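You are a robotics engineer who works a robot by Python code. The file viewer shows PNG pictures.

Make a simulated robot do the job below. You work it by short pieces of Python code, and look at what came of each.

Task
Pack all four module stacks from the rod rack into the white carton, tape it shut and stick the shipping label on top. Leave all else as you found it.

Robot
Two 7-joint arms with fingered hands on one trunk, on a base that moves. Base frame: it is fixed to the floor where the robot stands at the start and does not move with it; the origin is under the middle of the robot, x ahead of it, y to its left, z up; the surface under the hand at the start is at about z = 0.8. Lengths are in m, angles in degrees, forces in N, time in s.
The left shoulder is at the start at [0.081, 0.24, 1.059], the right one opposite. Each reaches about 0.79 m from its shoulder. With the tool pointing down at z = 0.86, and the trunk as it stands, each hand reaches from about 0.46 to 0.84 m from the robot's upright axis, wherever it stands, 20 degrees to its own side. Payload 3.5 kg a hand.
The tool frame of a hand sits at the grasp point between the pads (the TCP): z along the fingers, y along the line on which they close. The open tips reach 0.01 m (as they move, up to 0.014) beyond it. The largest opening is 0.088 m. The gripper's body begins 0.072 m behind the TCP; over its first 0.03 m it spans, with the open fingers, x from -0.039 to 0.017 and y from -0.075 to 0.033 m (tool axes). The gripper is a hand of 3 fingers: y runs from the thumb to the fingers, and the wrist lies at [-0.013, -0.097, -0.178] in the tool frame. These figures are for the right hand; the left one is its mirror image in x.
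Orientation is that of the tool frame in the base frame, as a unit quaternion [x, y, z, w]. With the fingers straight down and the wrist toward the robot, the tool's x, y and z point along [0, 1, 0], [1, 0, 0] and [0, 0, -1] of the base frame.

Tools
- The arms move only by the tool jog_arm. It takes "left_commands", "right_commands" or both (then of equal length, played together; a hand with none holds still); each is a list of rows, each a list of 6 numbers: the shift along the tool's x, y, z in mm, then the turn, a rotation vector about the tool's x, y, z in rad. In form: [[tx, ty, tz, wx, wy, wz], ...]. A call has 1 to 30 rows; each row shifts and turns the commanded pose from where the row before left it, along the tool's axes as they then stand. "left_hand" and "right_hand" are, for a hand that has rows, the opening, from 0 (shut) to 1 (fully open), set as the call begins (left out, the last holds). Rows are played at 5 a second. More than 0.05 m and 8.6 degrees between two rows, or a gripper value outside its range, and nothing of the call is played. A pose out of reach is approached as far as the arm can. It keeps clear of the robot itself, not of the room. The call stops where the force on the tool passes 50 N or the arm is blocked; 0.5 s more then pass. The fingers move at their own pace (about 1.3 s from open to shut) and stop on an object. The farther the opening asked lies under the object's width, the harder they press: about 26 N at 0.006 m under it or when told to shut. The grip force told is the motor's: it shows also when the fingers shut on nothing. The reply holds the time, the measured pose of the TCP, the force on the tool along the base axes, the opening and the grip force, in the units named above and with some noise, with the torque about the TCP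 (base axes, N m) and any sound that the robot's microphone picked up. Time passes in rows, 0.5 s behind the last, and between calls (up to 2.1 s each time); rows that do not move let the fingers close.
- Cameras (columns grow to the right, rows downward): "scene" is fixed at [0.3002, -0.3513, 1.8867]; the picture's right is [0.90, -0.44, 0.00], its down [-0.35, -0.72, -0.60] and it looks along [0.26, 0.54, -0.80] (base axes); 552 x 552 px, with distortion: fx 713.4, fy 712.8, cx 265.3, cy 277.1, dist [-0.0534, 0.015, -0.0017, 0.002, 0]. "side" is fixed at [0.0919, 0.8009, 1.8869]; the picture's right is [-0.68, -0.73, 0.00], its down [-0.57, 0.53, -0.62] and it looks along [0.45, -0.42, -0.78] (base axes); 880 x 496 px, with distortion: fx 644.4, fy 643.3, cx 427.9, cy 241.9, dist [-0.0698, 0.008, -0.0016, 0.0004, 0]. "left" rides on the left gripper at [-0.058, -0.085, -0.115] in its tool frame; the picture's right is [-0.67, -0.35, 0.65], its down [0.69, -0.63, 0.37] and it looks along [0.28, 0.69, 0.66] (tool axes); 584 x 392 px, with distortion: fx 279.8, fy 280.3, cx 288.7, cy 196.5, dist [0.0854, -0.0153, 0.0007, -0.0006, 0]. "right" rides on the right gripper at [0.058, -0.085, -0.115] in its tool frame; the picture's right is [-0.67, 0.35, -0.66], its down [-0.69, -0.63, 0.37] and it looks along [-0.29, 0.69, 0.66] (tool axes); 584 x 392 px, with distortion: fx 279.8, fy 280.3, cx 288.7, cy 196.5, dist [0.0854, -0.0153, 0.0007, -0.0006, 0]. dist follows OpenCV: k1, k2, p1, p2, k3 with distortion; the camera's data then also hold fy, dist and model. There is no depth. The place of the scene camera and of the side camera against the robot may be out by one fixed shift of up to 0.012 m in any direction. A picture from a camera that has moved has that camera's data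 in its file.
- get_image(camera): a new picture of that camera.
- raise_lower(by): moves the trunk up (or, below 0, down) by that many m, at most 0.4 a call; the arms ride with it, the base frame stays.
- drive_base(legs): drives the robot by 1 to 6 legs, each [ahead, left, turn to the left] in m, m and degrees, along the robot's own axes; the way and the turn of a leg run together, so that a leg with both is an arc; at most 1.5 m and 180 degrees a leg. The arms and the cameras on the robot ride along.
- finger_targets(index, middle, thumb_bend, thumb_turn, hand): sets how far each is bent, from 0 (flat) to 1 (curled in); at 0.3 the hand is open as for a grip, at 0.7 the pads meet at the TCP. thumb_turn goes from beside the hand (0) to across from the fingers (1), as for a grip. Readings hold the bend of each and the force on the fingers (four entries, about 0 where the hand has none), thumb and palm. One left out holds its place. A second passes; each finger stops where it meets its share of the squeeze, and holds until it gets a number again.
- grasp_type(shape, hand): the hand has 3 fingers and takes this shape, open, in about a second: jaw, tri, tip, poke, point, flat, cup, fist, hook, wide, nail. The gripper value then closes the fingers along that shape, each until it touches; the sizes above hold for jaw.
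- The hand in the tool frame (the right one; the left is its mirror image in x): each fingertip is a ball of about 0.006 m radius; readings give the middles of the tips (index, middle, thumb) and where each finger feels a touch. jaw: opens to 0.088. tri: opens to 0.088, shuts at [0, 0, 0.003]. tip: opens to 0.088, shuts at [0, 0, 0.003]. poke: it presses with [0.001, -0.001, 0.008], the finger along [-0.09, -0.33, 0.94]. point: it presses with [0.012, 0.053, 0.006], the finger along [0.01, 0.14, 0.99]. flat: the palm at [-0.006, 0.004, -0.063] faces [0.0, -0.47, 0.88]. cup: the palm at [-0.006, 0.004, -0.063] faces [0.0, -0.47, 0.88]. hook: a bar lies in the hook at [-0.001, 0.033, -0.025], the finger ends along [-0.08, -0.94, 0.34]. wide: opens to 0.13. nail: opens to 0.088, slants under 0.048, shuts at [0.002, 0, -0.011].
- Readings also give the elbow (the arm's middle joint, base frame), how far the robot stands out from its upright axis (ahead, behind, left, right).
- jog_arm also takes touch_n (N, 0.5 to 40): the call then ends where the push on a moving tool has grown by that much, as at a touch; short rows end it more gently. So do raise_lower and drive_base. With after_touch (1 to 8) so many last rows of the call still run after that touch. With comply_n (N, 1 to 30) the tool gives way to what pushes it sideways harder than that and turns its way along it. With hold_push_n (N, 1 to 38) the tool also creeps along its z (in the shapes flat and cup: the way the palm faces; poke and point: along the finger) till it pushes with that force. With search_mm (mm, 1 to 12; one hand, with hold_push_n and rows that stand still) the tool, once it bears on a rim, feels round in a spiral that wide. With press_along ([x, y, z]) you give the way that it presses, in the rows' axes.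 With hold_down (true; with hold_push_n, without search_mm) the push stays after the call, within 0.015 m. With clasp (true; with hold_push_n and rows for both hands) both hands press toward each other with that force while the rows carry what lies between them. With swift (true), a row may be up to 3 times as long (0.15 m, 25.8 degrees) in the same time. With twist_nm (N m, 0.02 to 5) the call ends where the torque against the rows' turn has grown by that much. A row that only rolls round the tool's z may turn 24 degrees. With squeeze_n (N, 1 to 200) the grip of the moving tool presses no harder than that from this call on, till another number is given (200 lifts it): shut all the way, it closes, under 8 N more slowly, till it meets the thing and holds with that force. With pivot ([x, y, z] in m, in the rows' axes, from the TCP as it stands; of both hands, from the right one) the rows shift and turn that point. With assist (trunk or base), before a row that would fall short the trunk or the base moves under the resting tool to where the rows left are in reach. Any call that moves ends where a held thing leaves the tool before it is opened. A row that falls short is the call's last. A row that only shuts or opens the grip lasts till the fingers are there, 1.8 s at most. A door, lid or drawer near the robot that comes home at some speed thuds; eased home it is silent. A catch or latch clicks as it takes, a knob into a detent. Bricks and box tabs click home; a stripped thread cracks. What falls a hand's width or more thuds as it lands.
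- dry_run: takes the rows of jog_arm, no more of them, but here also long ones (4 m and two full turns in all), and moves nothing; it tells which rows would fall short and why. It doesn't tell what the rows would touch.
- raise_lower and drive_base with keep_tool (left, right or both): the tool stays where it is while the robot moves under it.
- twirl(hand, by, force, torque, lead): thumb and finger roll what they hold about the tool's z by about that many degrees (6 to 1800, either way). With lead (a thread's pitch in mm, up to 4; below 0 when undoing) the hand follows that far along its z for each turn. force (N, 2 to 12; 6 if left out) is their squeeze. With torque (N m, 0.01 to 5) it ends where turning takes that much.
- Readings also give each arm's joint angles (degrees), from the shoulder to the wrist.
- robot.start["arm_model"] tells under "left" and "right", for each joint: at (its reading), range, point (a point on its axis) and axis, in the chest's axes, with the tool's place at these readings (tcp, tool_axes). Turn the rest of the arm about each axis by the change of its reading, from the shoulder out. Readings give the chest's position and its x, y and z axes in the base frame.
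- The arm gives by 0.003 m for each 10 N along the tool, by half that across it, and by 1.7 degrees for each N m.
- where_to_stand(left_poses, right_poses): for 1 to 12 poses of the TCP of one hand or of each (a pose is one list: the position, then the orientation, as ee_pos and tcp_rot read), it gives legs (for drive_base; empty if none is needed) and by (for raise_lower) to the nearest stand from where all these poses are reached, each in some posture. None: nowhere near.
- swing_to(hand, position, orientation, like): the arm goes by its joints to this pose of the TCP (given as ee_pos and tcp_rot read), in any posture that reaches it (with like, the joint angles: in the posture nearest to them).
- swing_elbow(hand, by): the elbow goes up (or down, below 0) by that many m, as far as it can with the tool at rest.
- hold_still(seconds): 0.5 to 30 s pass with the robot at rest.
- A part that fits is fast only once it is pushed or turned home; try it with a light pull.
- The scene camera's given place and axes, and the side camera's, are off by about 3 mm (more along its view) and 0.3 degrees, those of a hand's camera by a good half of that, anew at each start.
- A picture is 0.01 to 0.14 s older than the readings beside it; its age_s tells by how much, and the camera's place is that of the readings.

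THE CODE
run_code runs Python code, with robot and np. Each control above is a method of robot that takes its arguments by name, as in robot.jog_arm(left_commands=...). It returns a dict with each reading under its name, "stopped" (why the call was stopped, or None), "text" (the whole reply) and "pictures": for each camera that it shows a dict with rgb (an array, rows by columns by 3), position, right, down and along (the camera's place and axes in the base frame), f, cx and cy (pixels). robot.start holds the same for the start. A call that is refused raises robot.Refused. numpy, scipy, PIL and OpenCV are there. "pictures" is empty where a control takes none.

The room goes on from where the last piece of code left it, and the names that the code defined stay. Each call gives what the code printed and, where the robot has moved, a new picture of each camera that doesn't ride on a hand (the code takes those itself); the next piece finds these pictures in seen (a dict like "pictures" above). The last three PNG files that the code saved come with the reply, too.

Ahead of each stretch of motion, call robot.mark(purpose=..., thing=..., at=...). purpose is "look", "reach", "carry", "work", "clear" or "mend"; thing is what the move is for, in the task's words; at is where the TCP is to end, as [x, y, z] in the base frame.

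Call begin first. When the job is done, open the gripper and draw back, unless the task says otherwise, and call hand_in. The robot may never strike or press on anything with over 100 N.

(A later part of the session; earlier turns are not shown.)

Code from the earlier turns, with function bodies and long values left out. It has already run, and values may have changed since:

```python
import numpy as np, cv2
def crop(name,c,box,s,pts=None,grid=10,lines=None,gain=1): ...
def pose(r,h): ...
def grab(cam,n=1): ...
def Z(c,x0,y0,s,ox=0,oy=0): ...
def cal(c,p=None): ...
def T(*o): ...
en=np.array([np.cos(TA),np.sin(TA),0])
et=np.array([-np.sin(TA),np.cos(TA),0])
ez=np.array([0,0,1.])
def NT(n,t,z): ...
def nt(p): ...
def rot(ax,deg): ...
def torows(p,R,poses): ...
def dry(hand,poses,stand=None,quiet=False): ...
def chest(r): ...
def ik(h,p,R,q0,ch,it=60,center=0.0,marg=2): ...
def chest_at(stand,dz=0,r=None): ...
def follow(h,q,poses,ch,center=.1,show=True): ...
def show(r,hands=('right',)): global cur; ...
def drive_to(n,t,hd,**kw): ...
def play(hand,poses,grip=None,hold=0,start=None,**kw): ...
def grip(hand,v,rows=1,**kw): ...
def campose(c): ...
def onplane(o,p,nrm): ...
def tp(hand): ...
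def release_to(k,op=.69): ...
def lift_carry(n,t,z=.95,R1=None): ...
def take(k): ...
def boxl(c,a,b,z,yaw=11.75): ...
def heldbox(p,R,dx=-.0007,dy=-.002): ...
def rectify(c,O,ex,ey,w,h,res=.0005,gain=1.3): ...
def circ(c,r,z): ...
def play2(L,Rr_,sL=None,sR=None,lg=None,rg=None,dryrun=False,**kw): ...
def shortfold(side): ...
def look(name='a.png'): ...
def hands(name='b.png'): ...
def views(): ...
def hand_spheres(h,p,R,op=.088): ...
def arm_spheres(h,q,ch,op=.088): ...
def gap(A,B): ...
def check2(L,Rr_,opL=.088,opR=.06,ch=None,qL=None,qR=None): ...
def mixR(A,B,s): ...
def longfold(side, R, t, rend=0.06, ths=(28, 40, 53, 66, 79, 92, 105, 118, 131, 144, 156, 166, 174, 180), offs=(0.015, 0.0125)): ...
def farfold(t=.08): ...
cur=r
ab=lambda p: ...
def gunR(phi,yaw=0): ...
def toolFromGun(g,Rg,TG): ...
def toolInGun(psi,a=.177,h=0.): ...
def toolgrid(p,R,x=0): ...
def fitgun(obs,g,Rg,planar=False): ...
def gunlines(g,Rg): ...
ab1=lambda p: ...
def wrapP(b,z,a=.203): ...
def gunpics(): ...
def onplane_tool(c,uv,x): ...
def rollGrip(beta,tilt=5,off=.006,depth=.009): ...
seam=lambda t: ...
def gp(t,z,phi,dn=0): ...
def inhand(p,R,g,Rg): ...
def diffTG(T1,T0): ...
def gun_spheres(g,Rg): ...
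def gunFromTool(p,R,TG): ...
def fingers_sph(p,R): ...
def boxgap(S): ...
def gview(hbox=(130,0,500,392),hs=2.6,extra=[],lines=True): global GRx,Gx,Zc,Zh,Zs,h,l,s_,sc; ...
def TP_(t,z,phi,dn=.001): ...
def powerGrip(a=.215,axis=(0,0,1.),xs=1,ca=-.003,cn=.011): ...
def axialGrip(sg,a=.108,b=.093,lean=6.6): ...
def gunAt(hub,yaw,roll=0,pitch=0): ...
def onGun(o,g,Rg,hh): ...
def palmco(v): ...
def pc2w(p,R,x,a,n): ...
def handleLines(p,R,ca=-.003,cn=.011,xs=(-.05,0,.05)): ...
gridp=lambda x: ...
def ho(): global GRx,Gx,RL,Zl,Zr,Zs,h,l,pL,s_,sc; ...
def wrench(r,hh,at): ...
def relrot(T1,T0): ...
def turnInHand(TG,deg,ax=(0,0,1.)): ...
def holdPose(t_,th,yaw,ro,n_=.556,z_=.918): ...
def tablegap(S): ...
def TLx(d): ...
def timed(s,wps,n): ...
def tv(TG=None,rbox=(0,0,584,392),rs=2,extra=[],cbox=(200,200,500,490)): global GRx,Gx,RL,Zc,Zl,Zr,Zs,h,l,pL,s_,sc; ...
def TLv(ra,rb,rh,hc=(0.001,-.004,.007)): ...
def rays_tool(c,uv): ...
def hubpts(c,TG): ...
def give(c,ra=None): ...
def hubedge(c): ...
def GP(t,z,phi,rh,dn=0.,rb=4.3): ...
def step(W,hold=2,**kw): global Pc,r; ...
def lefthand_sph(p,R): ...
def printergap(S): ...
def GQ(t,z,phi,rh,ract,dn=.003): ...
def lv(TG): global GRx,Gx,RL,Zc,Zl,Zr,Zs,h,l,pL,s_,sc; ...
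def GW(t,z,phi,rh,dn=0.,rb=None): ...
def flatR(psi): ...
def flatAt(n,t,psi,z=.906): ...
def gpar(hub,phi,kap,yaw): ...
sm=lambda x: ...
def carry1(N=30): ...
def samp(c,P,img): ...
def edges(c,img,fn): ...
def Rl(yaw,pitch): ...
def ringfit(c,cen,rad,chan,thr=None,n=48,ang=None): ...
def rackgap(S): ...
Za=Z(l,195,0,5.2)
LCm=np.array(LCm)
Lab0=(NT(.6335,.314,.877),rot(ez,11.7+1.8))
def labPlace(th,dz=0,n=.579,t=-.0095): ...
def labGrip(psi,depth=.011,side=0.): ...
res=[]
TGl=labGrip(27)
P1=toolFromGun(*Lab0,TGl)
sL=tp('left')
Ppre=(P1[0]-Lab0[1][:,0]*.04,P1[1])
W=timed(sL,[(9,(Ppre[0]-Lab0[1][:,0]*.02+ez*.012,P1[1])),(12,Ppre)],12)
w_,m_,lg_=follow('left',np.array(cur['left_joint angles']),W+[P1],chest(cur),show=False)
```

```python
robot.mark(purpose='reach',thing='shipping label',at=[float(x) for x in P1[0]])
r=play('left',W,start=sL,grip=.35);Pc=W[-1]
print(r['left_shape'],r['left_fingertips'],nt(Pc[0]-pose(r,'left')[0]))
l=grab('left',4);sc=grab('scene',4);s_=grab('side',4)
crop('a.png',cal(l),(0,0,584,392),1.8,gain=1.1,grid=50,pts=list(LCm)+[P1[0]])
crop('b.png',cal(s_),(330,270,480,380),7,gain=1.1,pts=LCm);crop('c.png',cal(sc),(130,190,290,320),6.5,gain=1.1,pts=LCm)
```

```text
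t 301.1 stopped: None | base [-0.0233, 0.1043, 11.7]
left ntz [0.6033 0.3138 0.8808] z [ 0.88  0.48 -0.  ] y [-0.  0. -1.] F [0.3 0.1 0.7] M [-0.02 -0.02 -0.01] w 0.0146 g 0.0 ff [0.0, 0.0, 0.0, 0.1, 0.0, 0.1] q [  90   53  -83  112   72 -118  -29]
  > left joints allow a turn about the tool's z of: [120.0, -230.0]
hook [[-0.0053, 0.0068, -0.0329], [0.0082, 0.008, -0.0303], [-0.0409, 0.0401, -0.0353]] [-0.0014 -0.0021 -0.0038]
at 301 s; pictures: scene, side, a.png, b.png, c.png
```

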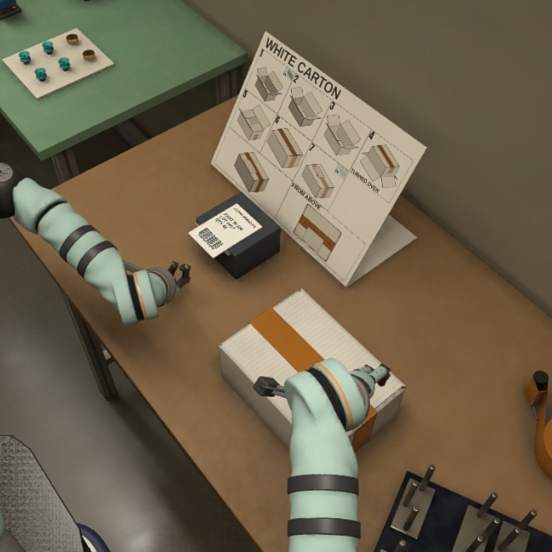

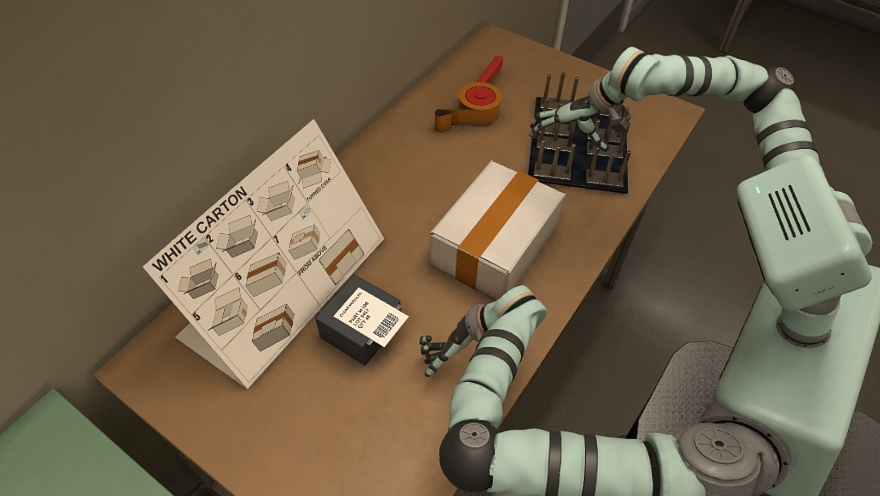

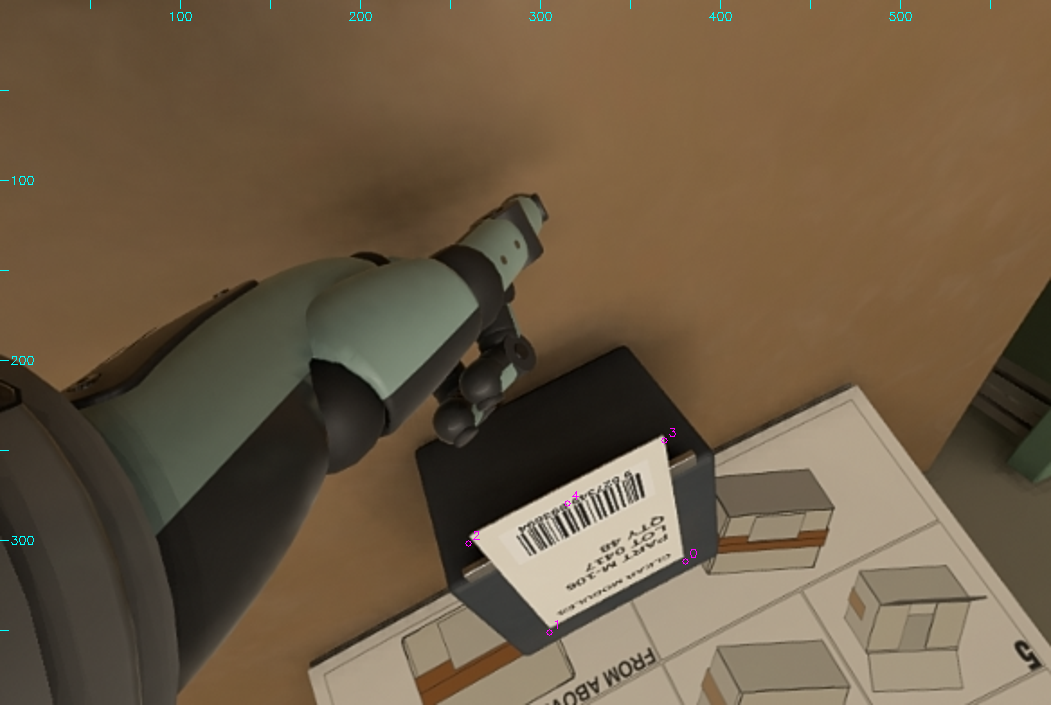

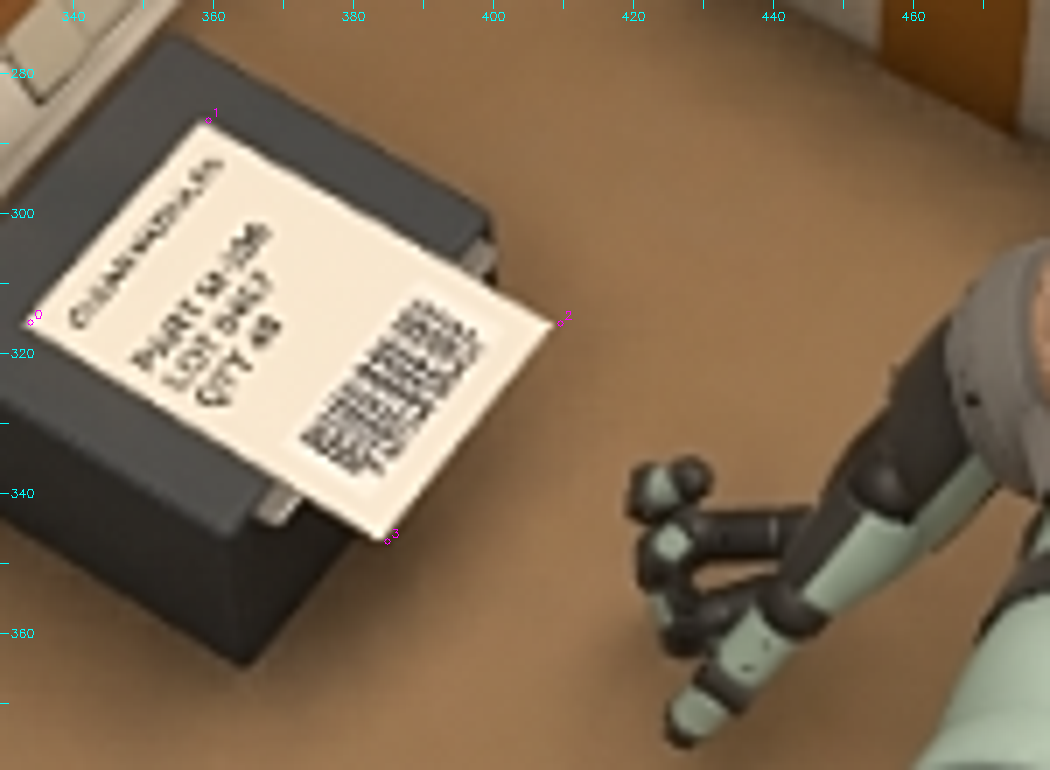

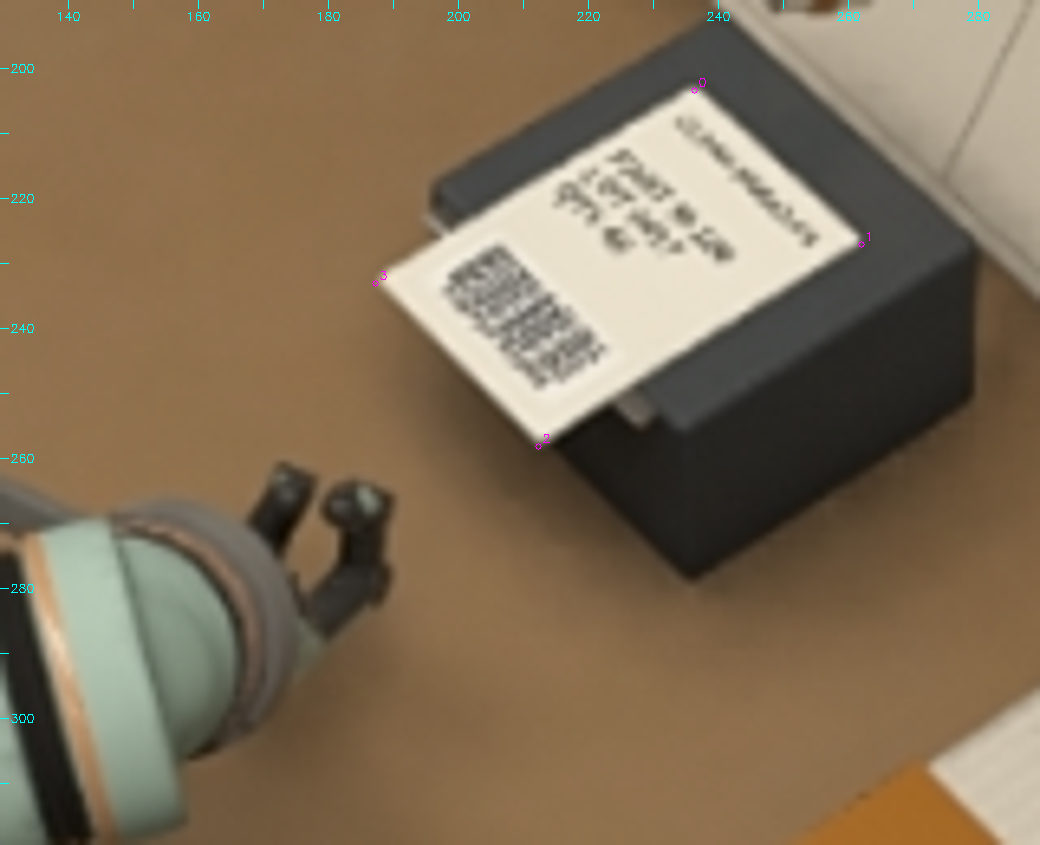

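```python
l1=l;crop('a.png',cal(l1),(245,225,405,365),6.5,gain=1.1,grid=10)
robot.mark(purpose='reach',thing='shipping label',at=[float(x) for x in P1[0]])
r=show(robot.grasp_type(shape='jaw',hand='left'),('left',));print(r['left_shape'],r['left_fingertips'])
```

```text
t 302.0 stopped: None | base [-0.0233, 0.1044, 11.7]
left ntz [0.6033 0.3139 0.8809] z [ 0.88  0.48 -0.  ] y [-0.    0.01 -1.  ] F [0.5 0.4 0.3] M [-0.02 -0.02  0.02] w 0.0806 g 0.0 ff [0.0, 0.0, 0.0, 0.0, 0.0, 0.0] q [  90   53  -83  112   72 -118  -29]
jaw [[-0.0058, 0.0455, 0.0032], [0.0089, 0.0449, 0.0032], [-0.007, -0.0454, 0.0025]]
at 302 s; pictures: scene, side, a.png
```

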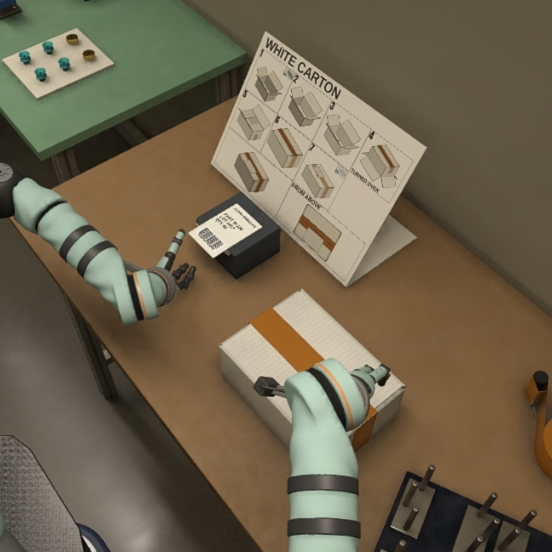

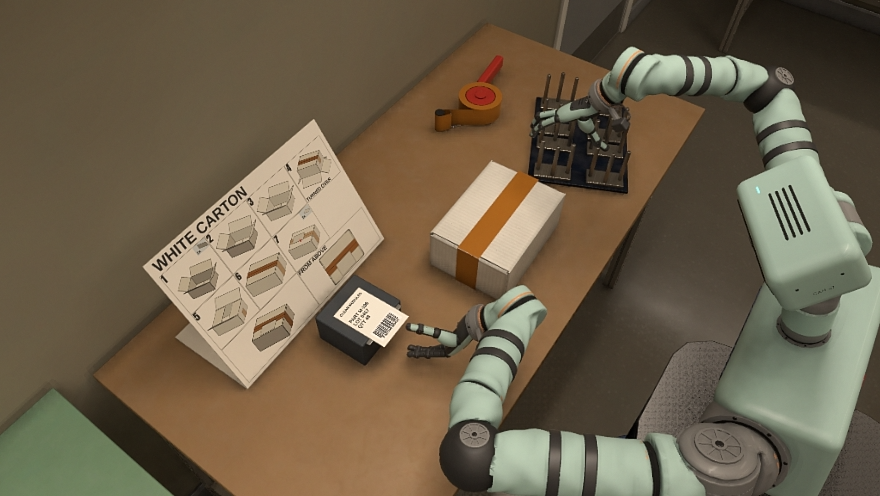

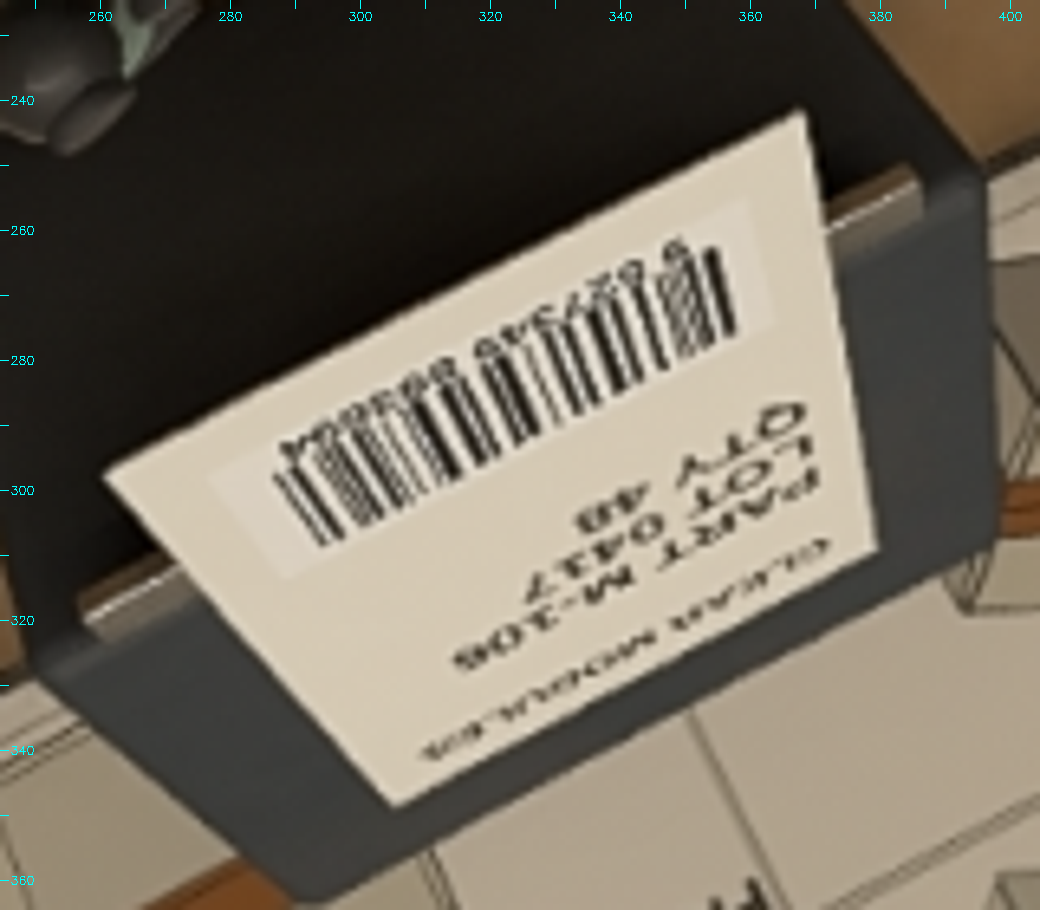

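```python
Zl1=Z(l1,245,225,6.5)
LW=.0766/2;LL=.115
LF={'FL':[LL,LW,0],'FR':[LL,-LW,0],'NR':[0,-LW,0],'NL':[0,LW,0]}
px={'FL':(879,549),'FR':(396,808),'NR':(103,477),'NL':(805,112)}
old={'FL':(767,637),'FR':(450,864),'NR':(48,360),'NL':(436,30)}
for k in px: P,e=T(Zl1(*px[k]),Za(*old[k]));print(k,nt(P),e)
g,Rg=fitgun([(Zl1(*px[k]),LF[k]) for k in px],*Lab0);print(nt(g),nt(Rg.T).round(3))
g,Rg=fitgun([(Zl1(*px[k]),LF[k]) for k in px]+[(Za(*old[k]),LF[k]) for k in px],*Lab0);print(nt(g),nt(Rg.T).round(3))
```

```text
FL [0.7457 0.3558 0.8759] [0.0009, 0.0009]
FR [0.7479 0.2798 0.8765] [0.0012, 0.0012]
NR [0.6342 0.2766 0.8759] [0.001, 0.001]
NL [0.6318 0.3525 0.8755] [0.0009, 0.0009]
px res [ 0.1 -0.  -0.1  0.   0.  -0.  -0.   0. ]
[0.6348 0.3156 0.8747] [[ 1.     0.03   0.004]
 [-0.03   1.    -0.006]
 [-0.005  0.006  1.   ]]
px res [-0.8  0.  -1.3  0.3 -1.8  0.7 -0.6  0.2  1.4 -0.   1.4 -0.1  1.  -0.6  1.5 -1.2]
[0.6331 0.3147 0.8755] [[ 1.     0.028 -0.   ]
 [-0.028  1.    -0.006]
 [ 0.     0.006  1.   ]]
at 302 s; pictures: none, as the robot has not moved
```

```python
Lab0=(NT(.634,.315,.8753),rot(ez,11.7+1.7));P1=toolFromGun(*Lab0,TGl)
err=Pc[0]-tp('left')[0];print(nt(err))
Pt=(P1[0]+err*[.5,.5,.8],P1[1])
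W=timed(Pc,[(5,Pt)],5)
r=play('left',W,start=Pc,grip=.25);Pc=W[-1]
print(r['left_fingertips'],'err',nt(pose(r,'left')[0]-P1[0]))
l=grab('left',3);s_=grab('side',3)
crop('a.png',cal(l),(180,130,420,380),4,gain=1.1,grid=20)
crop('b.png',cal(s_),(330,270,480,380),7,gain=1.1)
```

```text
[-0.0001 -0.0039 -0.0018]
t 303.7 stopped: None | base [-0.0233, 0.1043, 11.7]
left ntz [0.6451 0.3149 0.8762] z [ 0.88  0.48 -0.  ] y [-0.01  0.01 -1.  ] F [0.  0.2 0.9] M [0.01 0.03 0.  ] w 0.0232 g 13.4 ff [0.0, 0.0, 0.0, 0.0, 0.1, 0.0] q [  90   50  -82  102   68 -110  -38]
  > left joints allow a turn about the tool's z of: [130.0, -220.0]
[[-0.0045, 0.0138, 0.003], [0.0093, 0.0175, 0.0033], [-0.0007, -0.0132, 0.0019]] err [0.0027 0.001  0.0009]
at 304 s; pictures: scene, side, a.png, b.png
```

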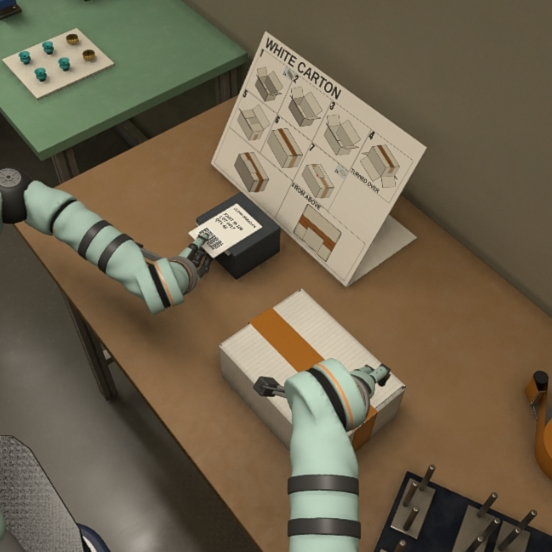

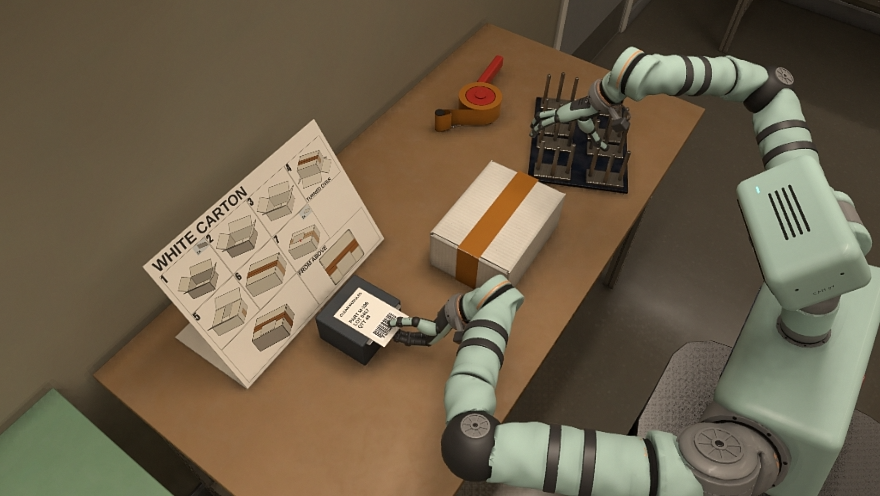

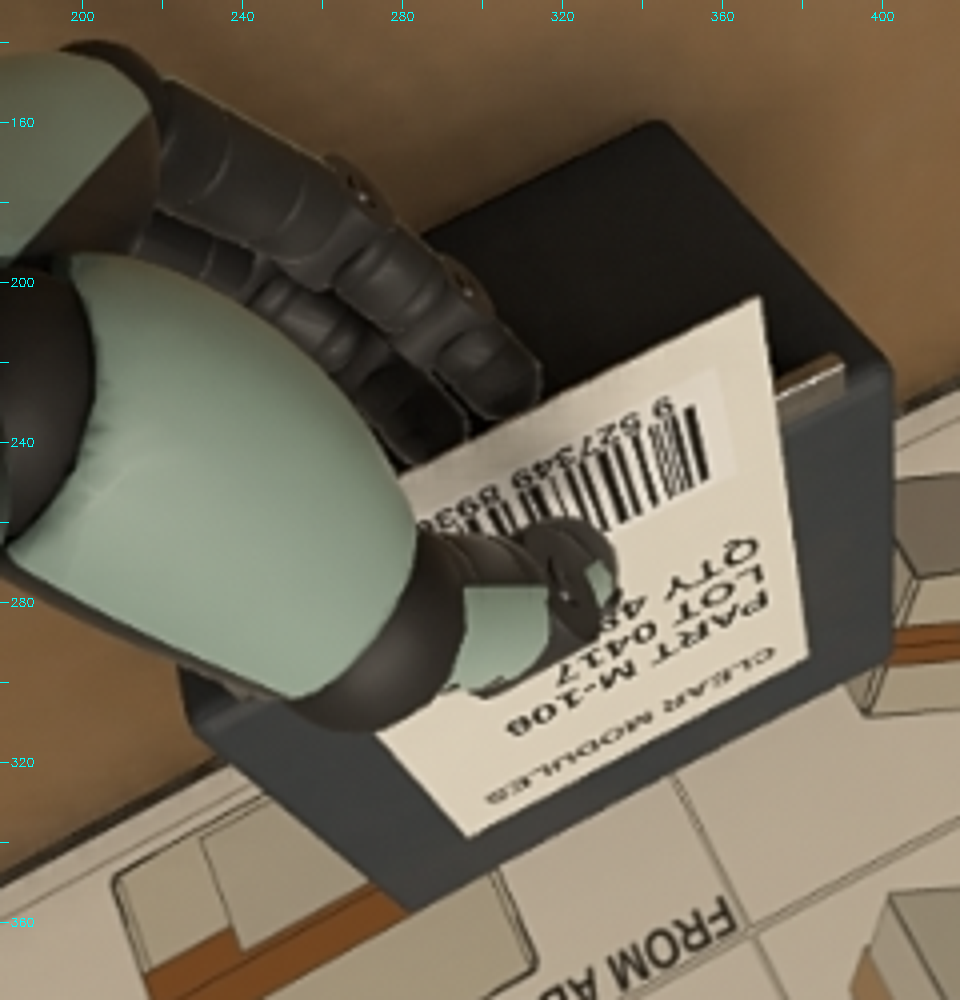

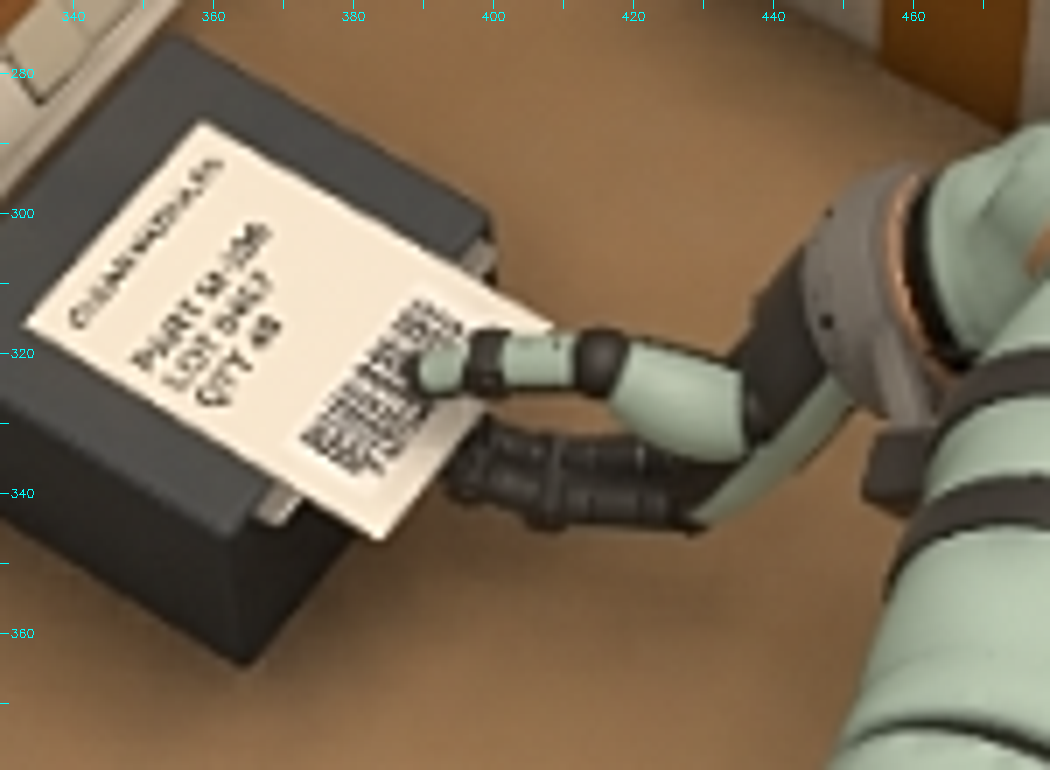

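```python
W=[(Pc[0]+NT(-.002,0,-.0007),Pc[1])]
r=play('left',W,start=Pc,grip=0.,hold=5,squeeze_n=10);Pc=W[-1]
print(r['left_fingertips'],'err',nt(pose(r,'left')[0]-P1[0]))
l=grab('left',3);s_=grab('side',3)
crop('a.png',cal(l),(180,130,420,380),4,gain=1.1,grid=20)
crop('b.png',cal(s_),(330,270,480,380),7,gain=1.1,pts=LCm)
```

```text
t 305.4 stopped: None | base [-0.0233, 0.1044, 11.7]
left ntz [0.6442 0.3135 0.8746] z [ 0.88  0.48 -0.  ] y [-0.01  0.   -1.  ] F [1.2 0.1 0.5] M [-0.01  0.   -0.01] w 0.0003 g 9.6 ff [5.1, 2.6, 0.0, 0.2, 8.4, 0.0] q [  90   50  -82  102   68 -110  -38]
  > left_mean force: [0.02, 0.28, -0.05]
  > left_touch: [[-0.0053, -0.0006, 0.003], [0.0096, -0.0009, 0.0038], [0.0007, -0.0008, 0.002]]
  > right_mean force: [0.09, -0.06, -0.08]
  > left joints allow a turn about the tool's z of: [130.0, -220.0]
[[-0.0046, 0.0034, 0.0028], [0.0092, 0.0034, 0.0029], [0.0003, -0.0044, 0.0021]] err [ 0.0018 -0.0004 -0.0007]
at 305 s; pictures: scene, side, a.png, b.png
```

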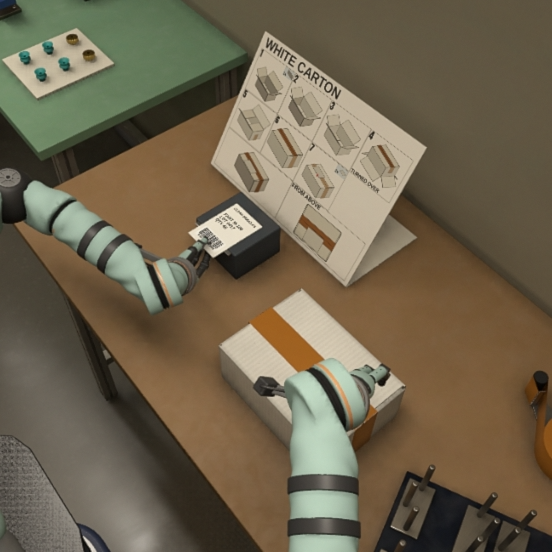

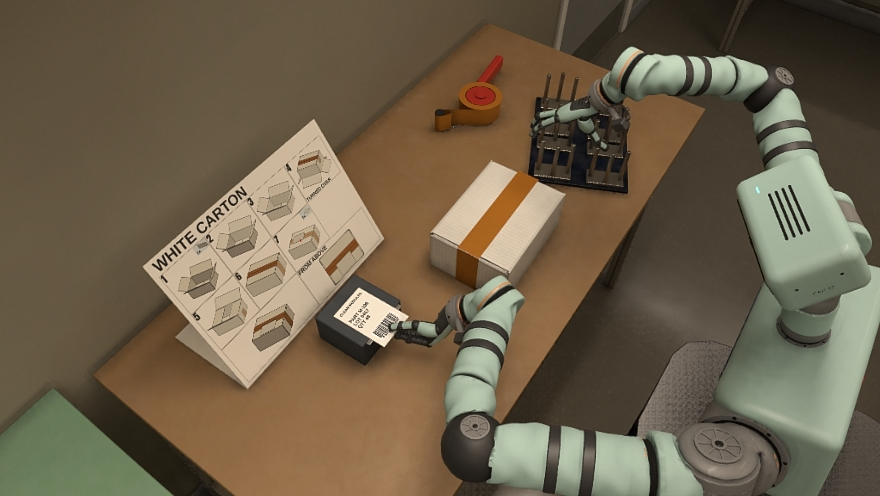

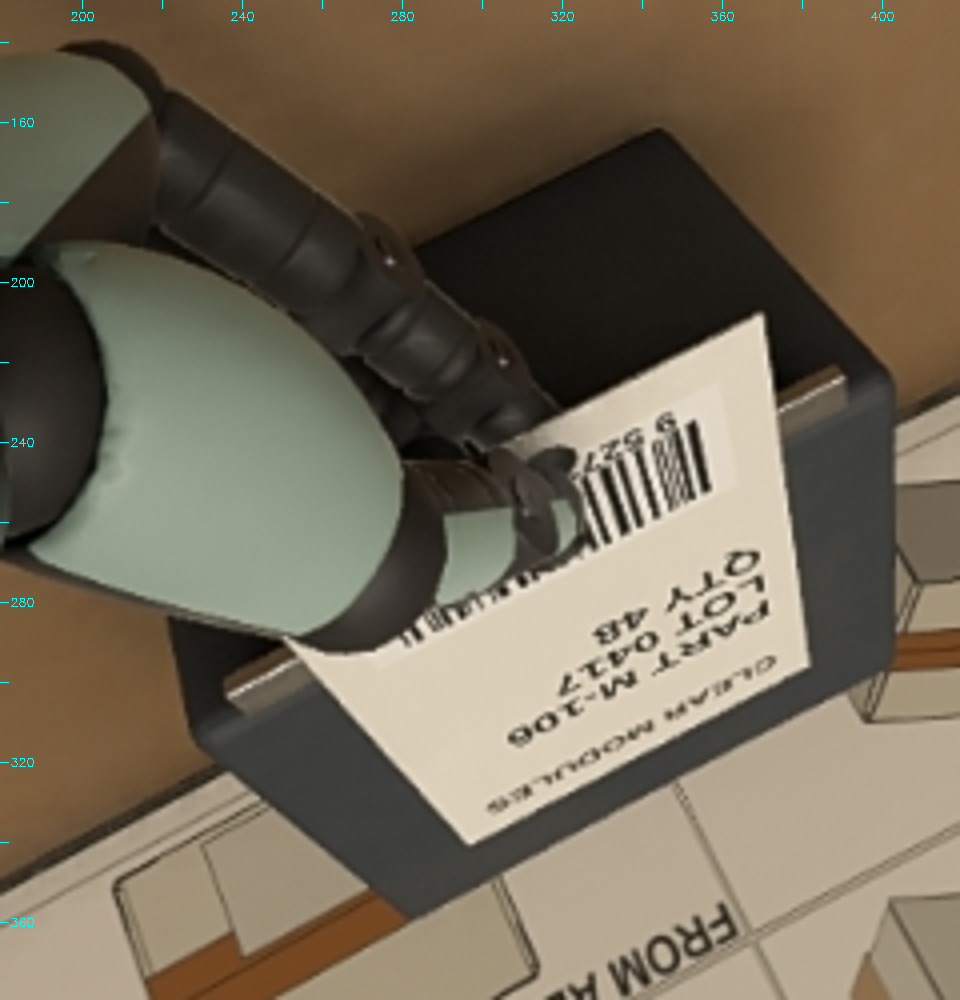

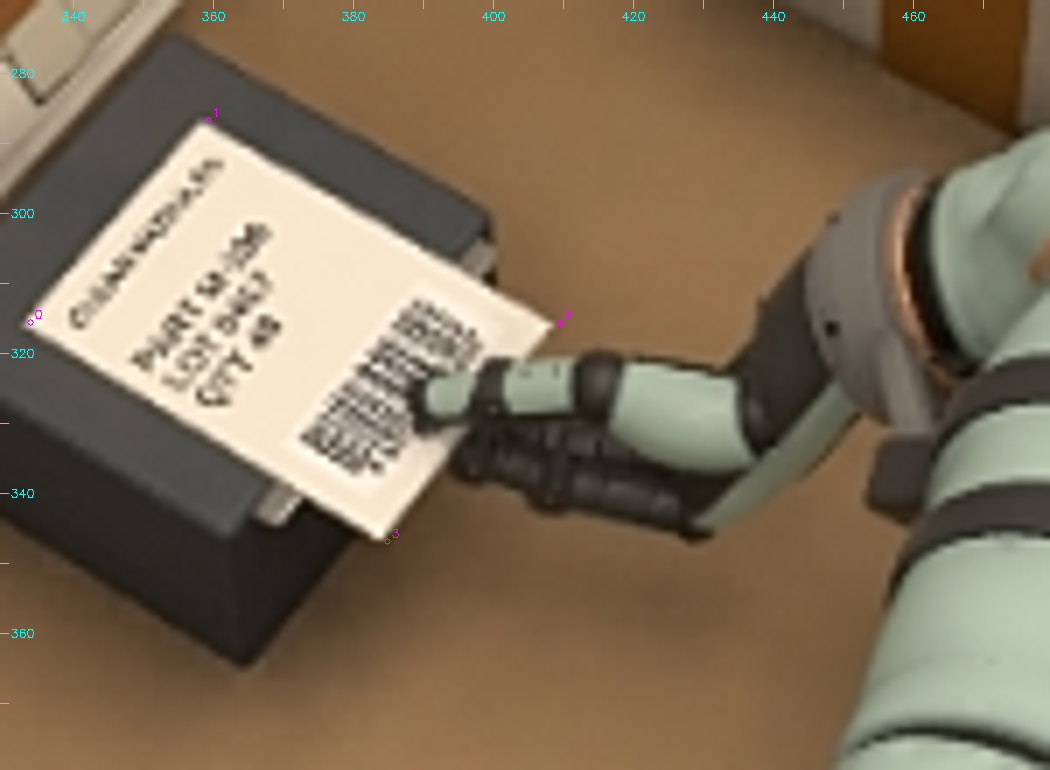

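```python
pL,RL=tp('left');TGa=inhand(pL,RL,*Lab0)
Xl=Lab0[1][:,0]
W=timed(Pc,[(3,(Pc[0]-Xl*.010+ez*.003,Pc[1])),(7,(Pc[0]-Xl*.03+ez*.025,Pc[1]))],7)
robot.mark(purpose='carry',thing='shipping label',at=[float(x) for x in toolFromGun(*labPlace(16),TGa)[0]])
r=play('left',W,start=Pc,touch_n=7);Pc=W[-1] if not r['stopped'] else tp('left')
def lablines(g,Rg): return [[g+Rg@np.array(LF[k]) for k in('FL','FR','NR','NL','FL')]]
l=grab('left',3);s_=grab('side',3);sc=grab('scene',3);pL,RL=campose(l);gx=gunFromTool(pL,RL,TGa)
crop('a.png',cal(l),(180,130,420,380),4,gain=1.1,grid=20,lines=lablines(*gx))
crop('b.png',cal(s_),(330,270,480,380),7,gain=1.1,lines=lablines(*gx));crop('c.png',cal(sc),(130,180,290,310),6.5,gain=1.1,lines=lablines(*gx))
```

```text
t 306.5 stopped: stopped in row 3 (left hand): the force on the tool changed by as much as was asked; the commanded pose now lies on the row's line, as far along as the tool got | base [-0.0233, 0.1043, 11.7]
left ntz [0.6399 0.3154 0.8763] z [ 0.88  0.48 -0.  ] y [-0.01  0.01 -1.  ] F [0.  0.7 0.5] M [-0.01 -0.01 -0.01] w 0.0003 g 10.5 ff [6.3, 3.1, 0.1, 0.0, 9.2, 0.0] q [  89   50  -82  103   68 -111  -37]
  > left_touch: [[-0.0049, -0.001, 0.003], [0.0088, -0.0012, 0.0028], [-0.0004, -0.0008, 0.0025]]
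  > left joints allow a turn about the tool's z of: [130.0, -230.0]
  > stopped in row 3 (left hand): the force on the tool changed by as much as was asked; the commanded pose now lies on the row's line, as far along as the tool got
at 306 s; pictures: scene, side, a.png, b.png, c.png
```

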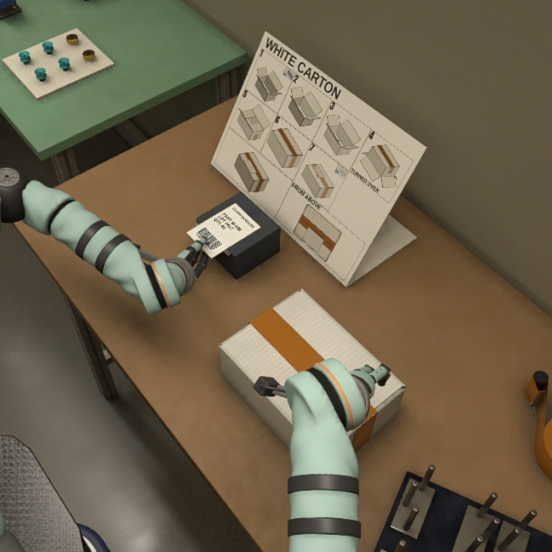

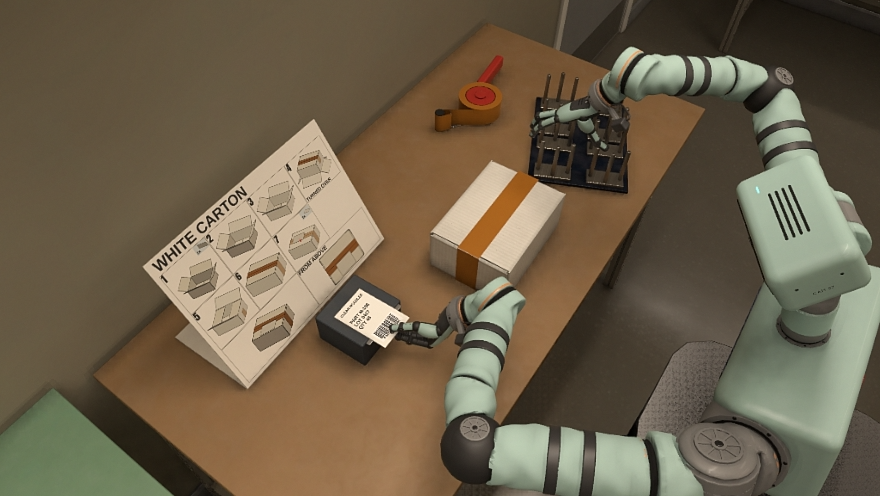

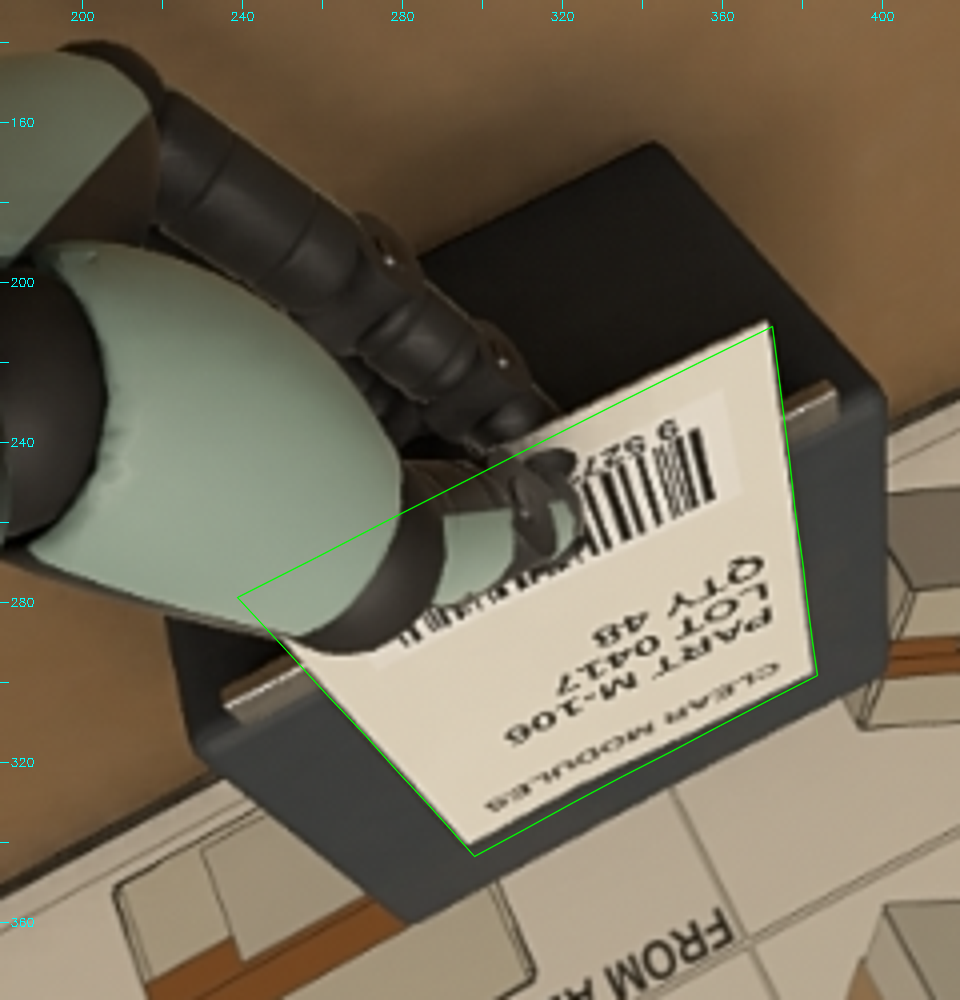

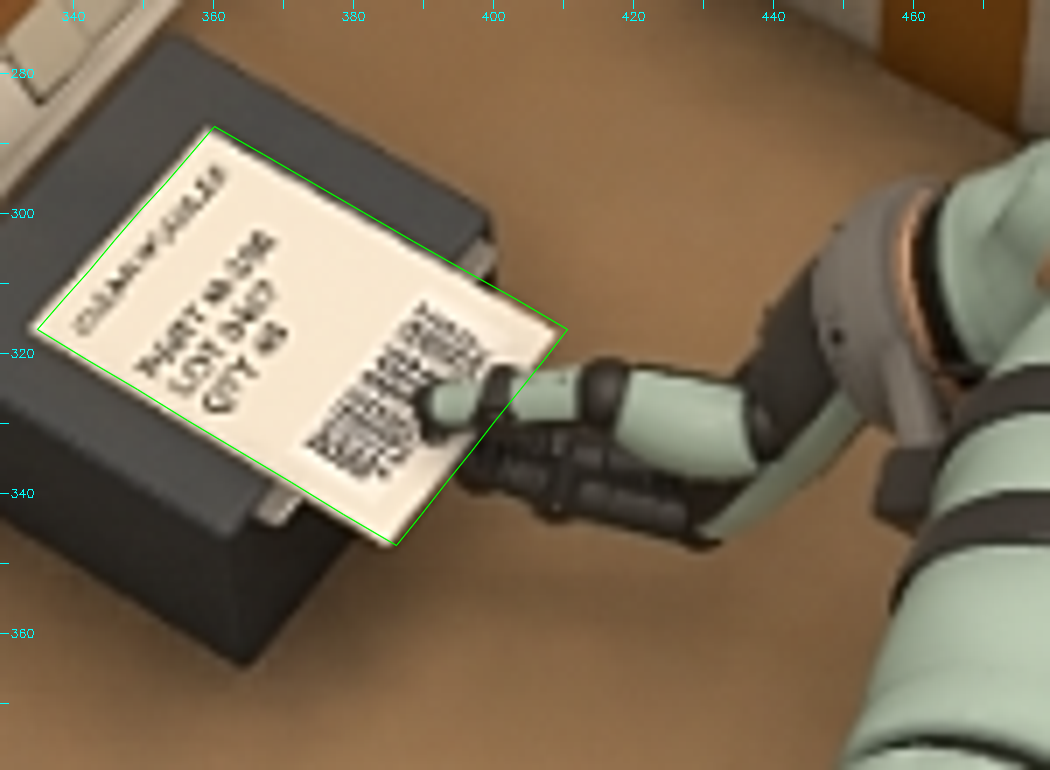

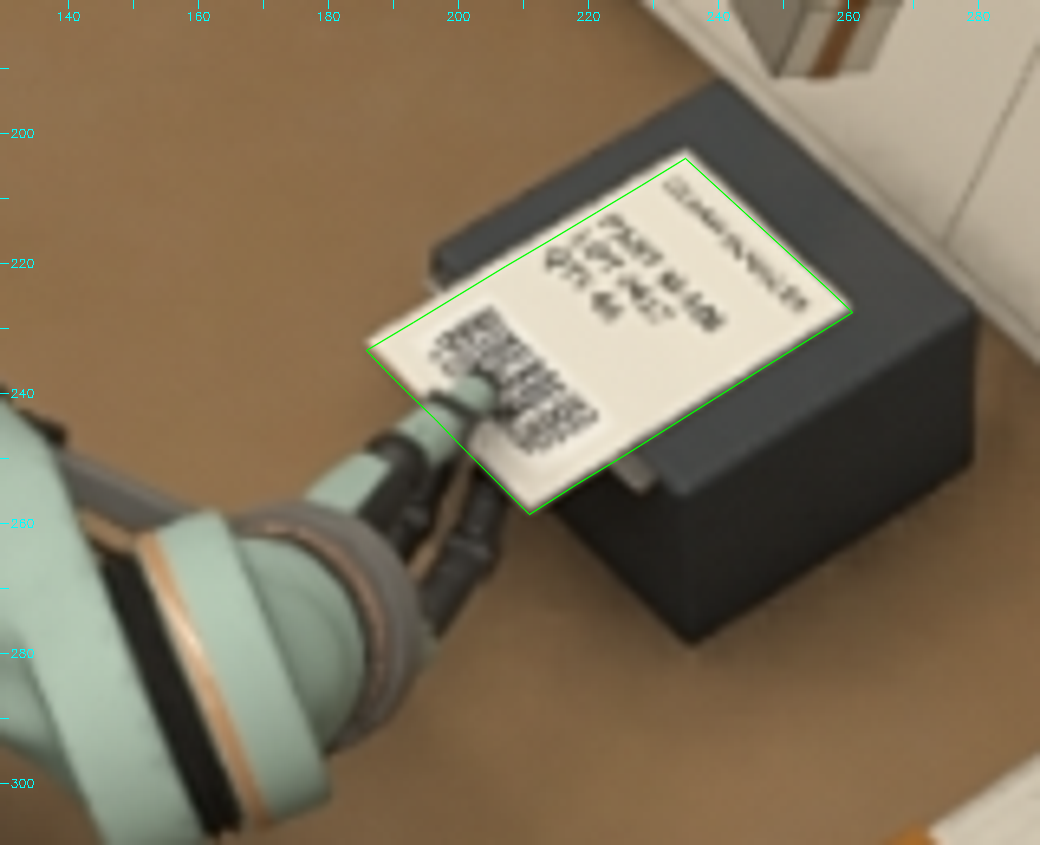

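```python
sL=tp('left');sR=tp('right')
Ph=toolFromGun(*labPlace(19,dz=.028),TGa);print(nt(Ph[0]))
mid=(NT(.60,.25,.975),mixR(sL[1],Ph[1],.27) if True else None)
L=timed(sL,[(3,(sL[0]+NT(-.015,-.003,.045),sL[1])),(8,mid),(20,Ph)],20)
def Rdown(yaw,lean=0):
    y=en*np.cos(np.radians(yaw))+et*np.sin(np.radians(yaw));z=-ez;R=np.column_stack([np.cross(y,z),y,z]);return R@rot([1,0,0],lean)
Rh=(NT(.581,-.075,.985),Rdown(55))
Rr=timed(sR,[(6,sR),(18,Rh)],20)
def lab_sph(g,Rg): return np.array([[*(g+Rg@[x,y,0]),.001] for x in(0,.04,.08,.115) for y in(-LW,0,LW)])
print([boxgap(lab_sph(*gunFromTool(*w,TGa))) for w in L]);print([printergap(lab_sph(*gunFromTool(*w,TGa))) for w in L[:8]])
print([boxgap(hand_spheres('left',*w,0)) for w in L]);print([gap(lab_sph(*gunFromTool(*w,TGa)),hand_spheres('right',*v,.0))[0] for w,v in zip(L,Rr)][10:])
Pl=toolFromGun(*labPlace(19),TGa)
check2(L+[Pl],Rr+[(NT(.581,-.06,.916),Rh[1])],opL=0,opR=0)
play2(L+[Pl],Rr+[(NT(.581,-.06,.94),Rh[1])],sL,sR,dryrun=True);print(np.abs(np.array(torows(*sL,L))).max(0),max(np.degrees(np.linalg.norm(x[3:])) for x in torows(*sL,L)))
```

```text
[0.5772 0.036  0.9663]
[0.1635, 0.162, 0.1562, 0.144, 0.1255, 0.1086, 0.0948, 0.0812, 0.0672, 0.0555, 0.051, 0.0479, 0.0449, 0.0419, 0.0391, 0.0365, 0.034, 0.0317, 0.0297, 0.0278]
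[0.0132, 0.0279, 0.0411, 0.0522, 0.0625, 0.0722, 0.0827, 0.0895]
[0.0901, 0.0989, 0.1054, 0.1088, 0.1127, 0.118, 0.1242, 0.1203, 0.1126, 0.0996, 0.0864, 0.0737, 0.0615, 0.0503, 0.0405, 0.0334, 0.0304, 0.0305, 0.0306, 0.0308]
[0.211, 0.181, 0.154, 0.128, 0.105, 0.08, 0.06, 0.048, 0.042, 0.039]
err 0.0 0.0 margin 24 38 gap (0.053, 2, 3) at 20 qL [  98.   42.  -71.  100.   91.  -69. -142.] qR [ 77.  64. -47.  97. 112. -77.  14.]
every row is in reach
left fingertips at the last pose, as now bent (base frame): [[0.564, 0.153, 0.936], [0.553, 0.145, 0.933], [0.56, 0.149, 0.942]]
right fingertips at the last pose, as now bent (base frame): [[0.604, 0.126, 0.953], [0.617, 0.12, 0.952], [0.553, -0.006, 0.955]]
[17.8926 14.9712 13.099   0.0064  0.0946  0.0216] 5.570435965399703
at 306 s; pictures: scene, side
```

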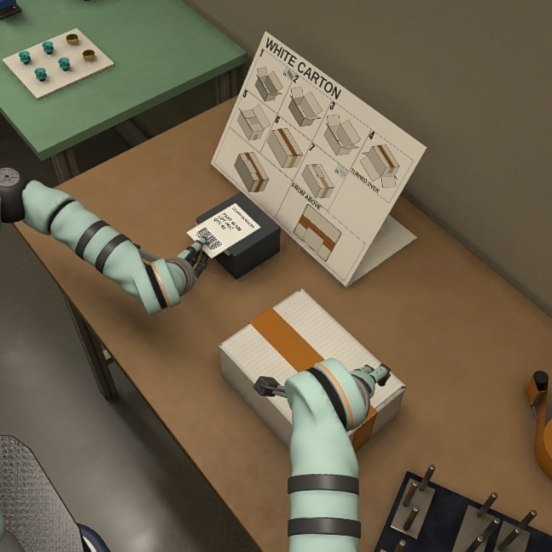

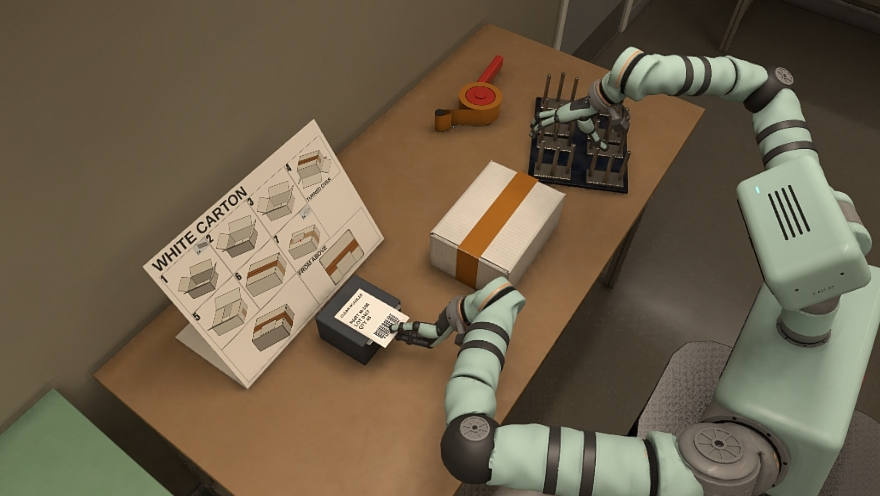

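```python
robot.mark(purpose='carry',thing='shipping label',at=[float(x) for x in Pl[0]])
r=play('left',L[:6],start=sL);Pc=L[5]
l=grab('left',3);s_=grab('side',3);sc=grab('scene',3);pL,RL=campose(l);gx=gunFromTool(pL,RL,TGa)
crop('a.png',cal(l),(220,190,420,370),5,gain=1.1,grid=20,lines=lablines(*gx))
crop('b.png',cal(s_),(330,240,480,380),7,gain=1.1,lines=lablines(*gx));crop('c.png',cal(sc),(150,170,290,310),7,gain=1.1,lines=lablines(*gx))
```

```text
t 308.1 stopped: None | base [-0.0233, 0.1043, 11.7]
left ntz [0.6086 0.2734 0.9544] z [ 0.97  0.24 -0.02] y [-0.04  0.05 -1.  ] F [0.3 0.4 0.7] M [-0.02  0.01 -0.04] w 0.0003 g 10.3 ff [6.1, 2.8, 0.0, 0.1, 8.9, 0.1] q [  96   56  -77  117   77 -113  -47]
  > left_touch: [[-0.0051, -0.0011, 0.0025], [0.0088, -0.0012, 0.0027], [-0.0002, -0.0011, 0.0017]]
  > left joints allow a turn about the tool's z of: [130.0, -150.0]
at 308 s; pictures: scene, side, a.png, b.png, c.png
```

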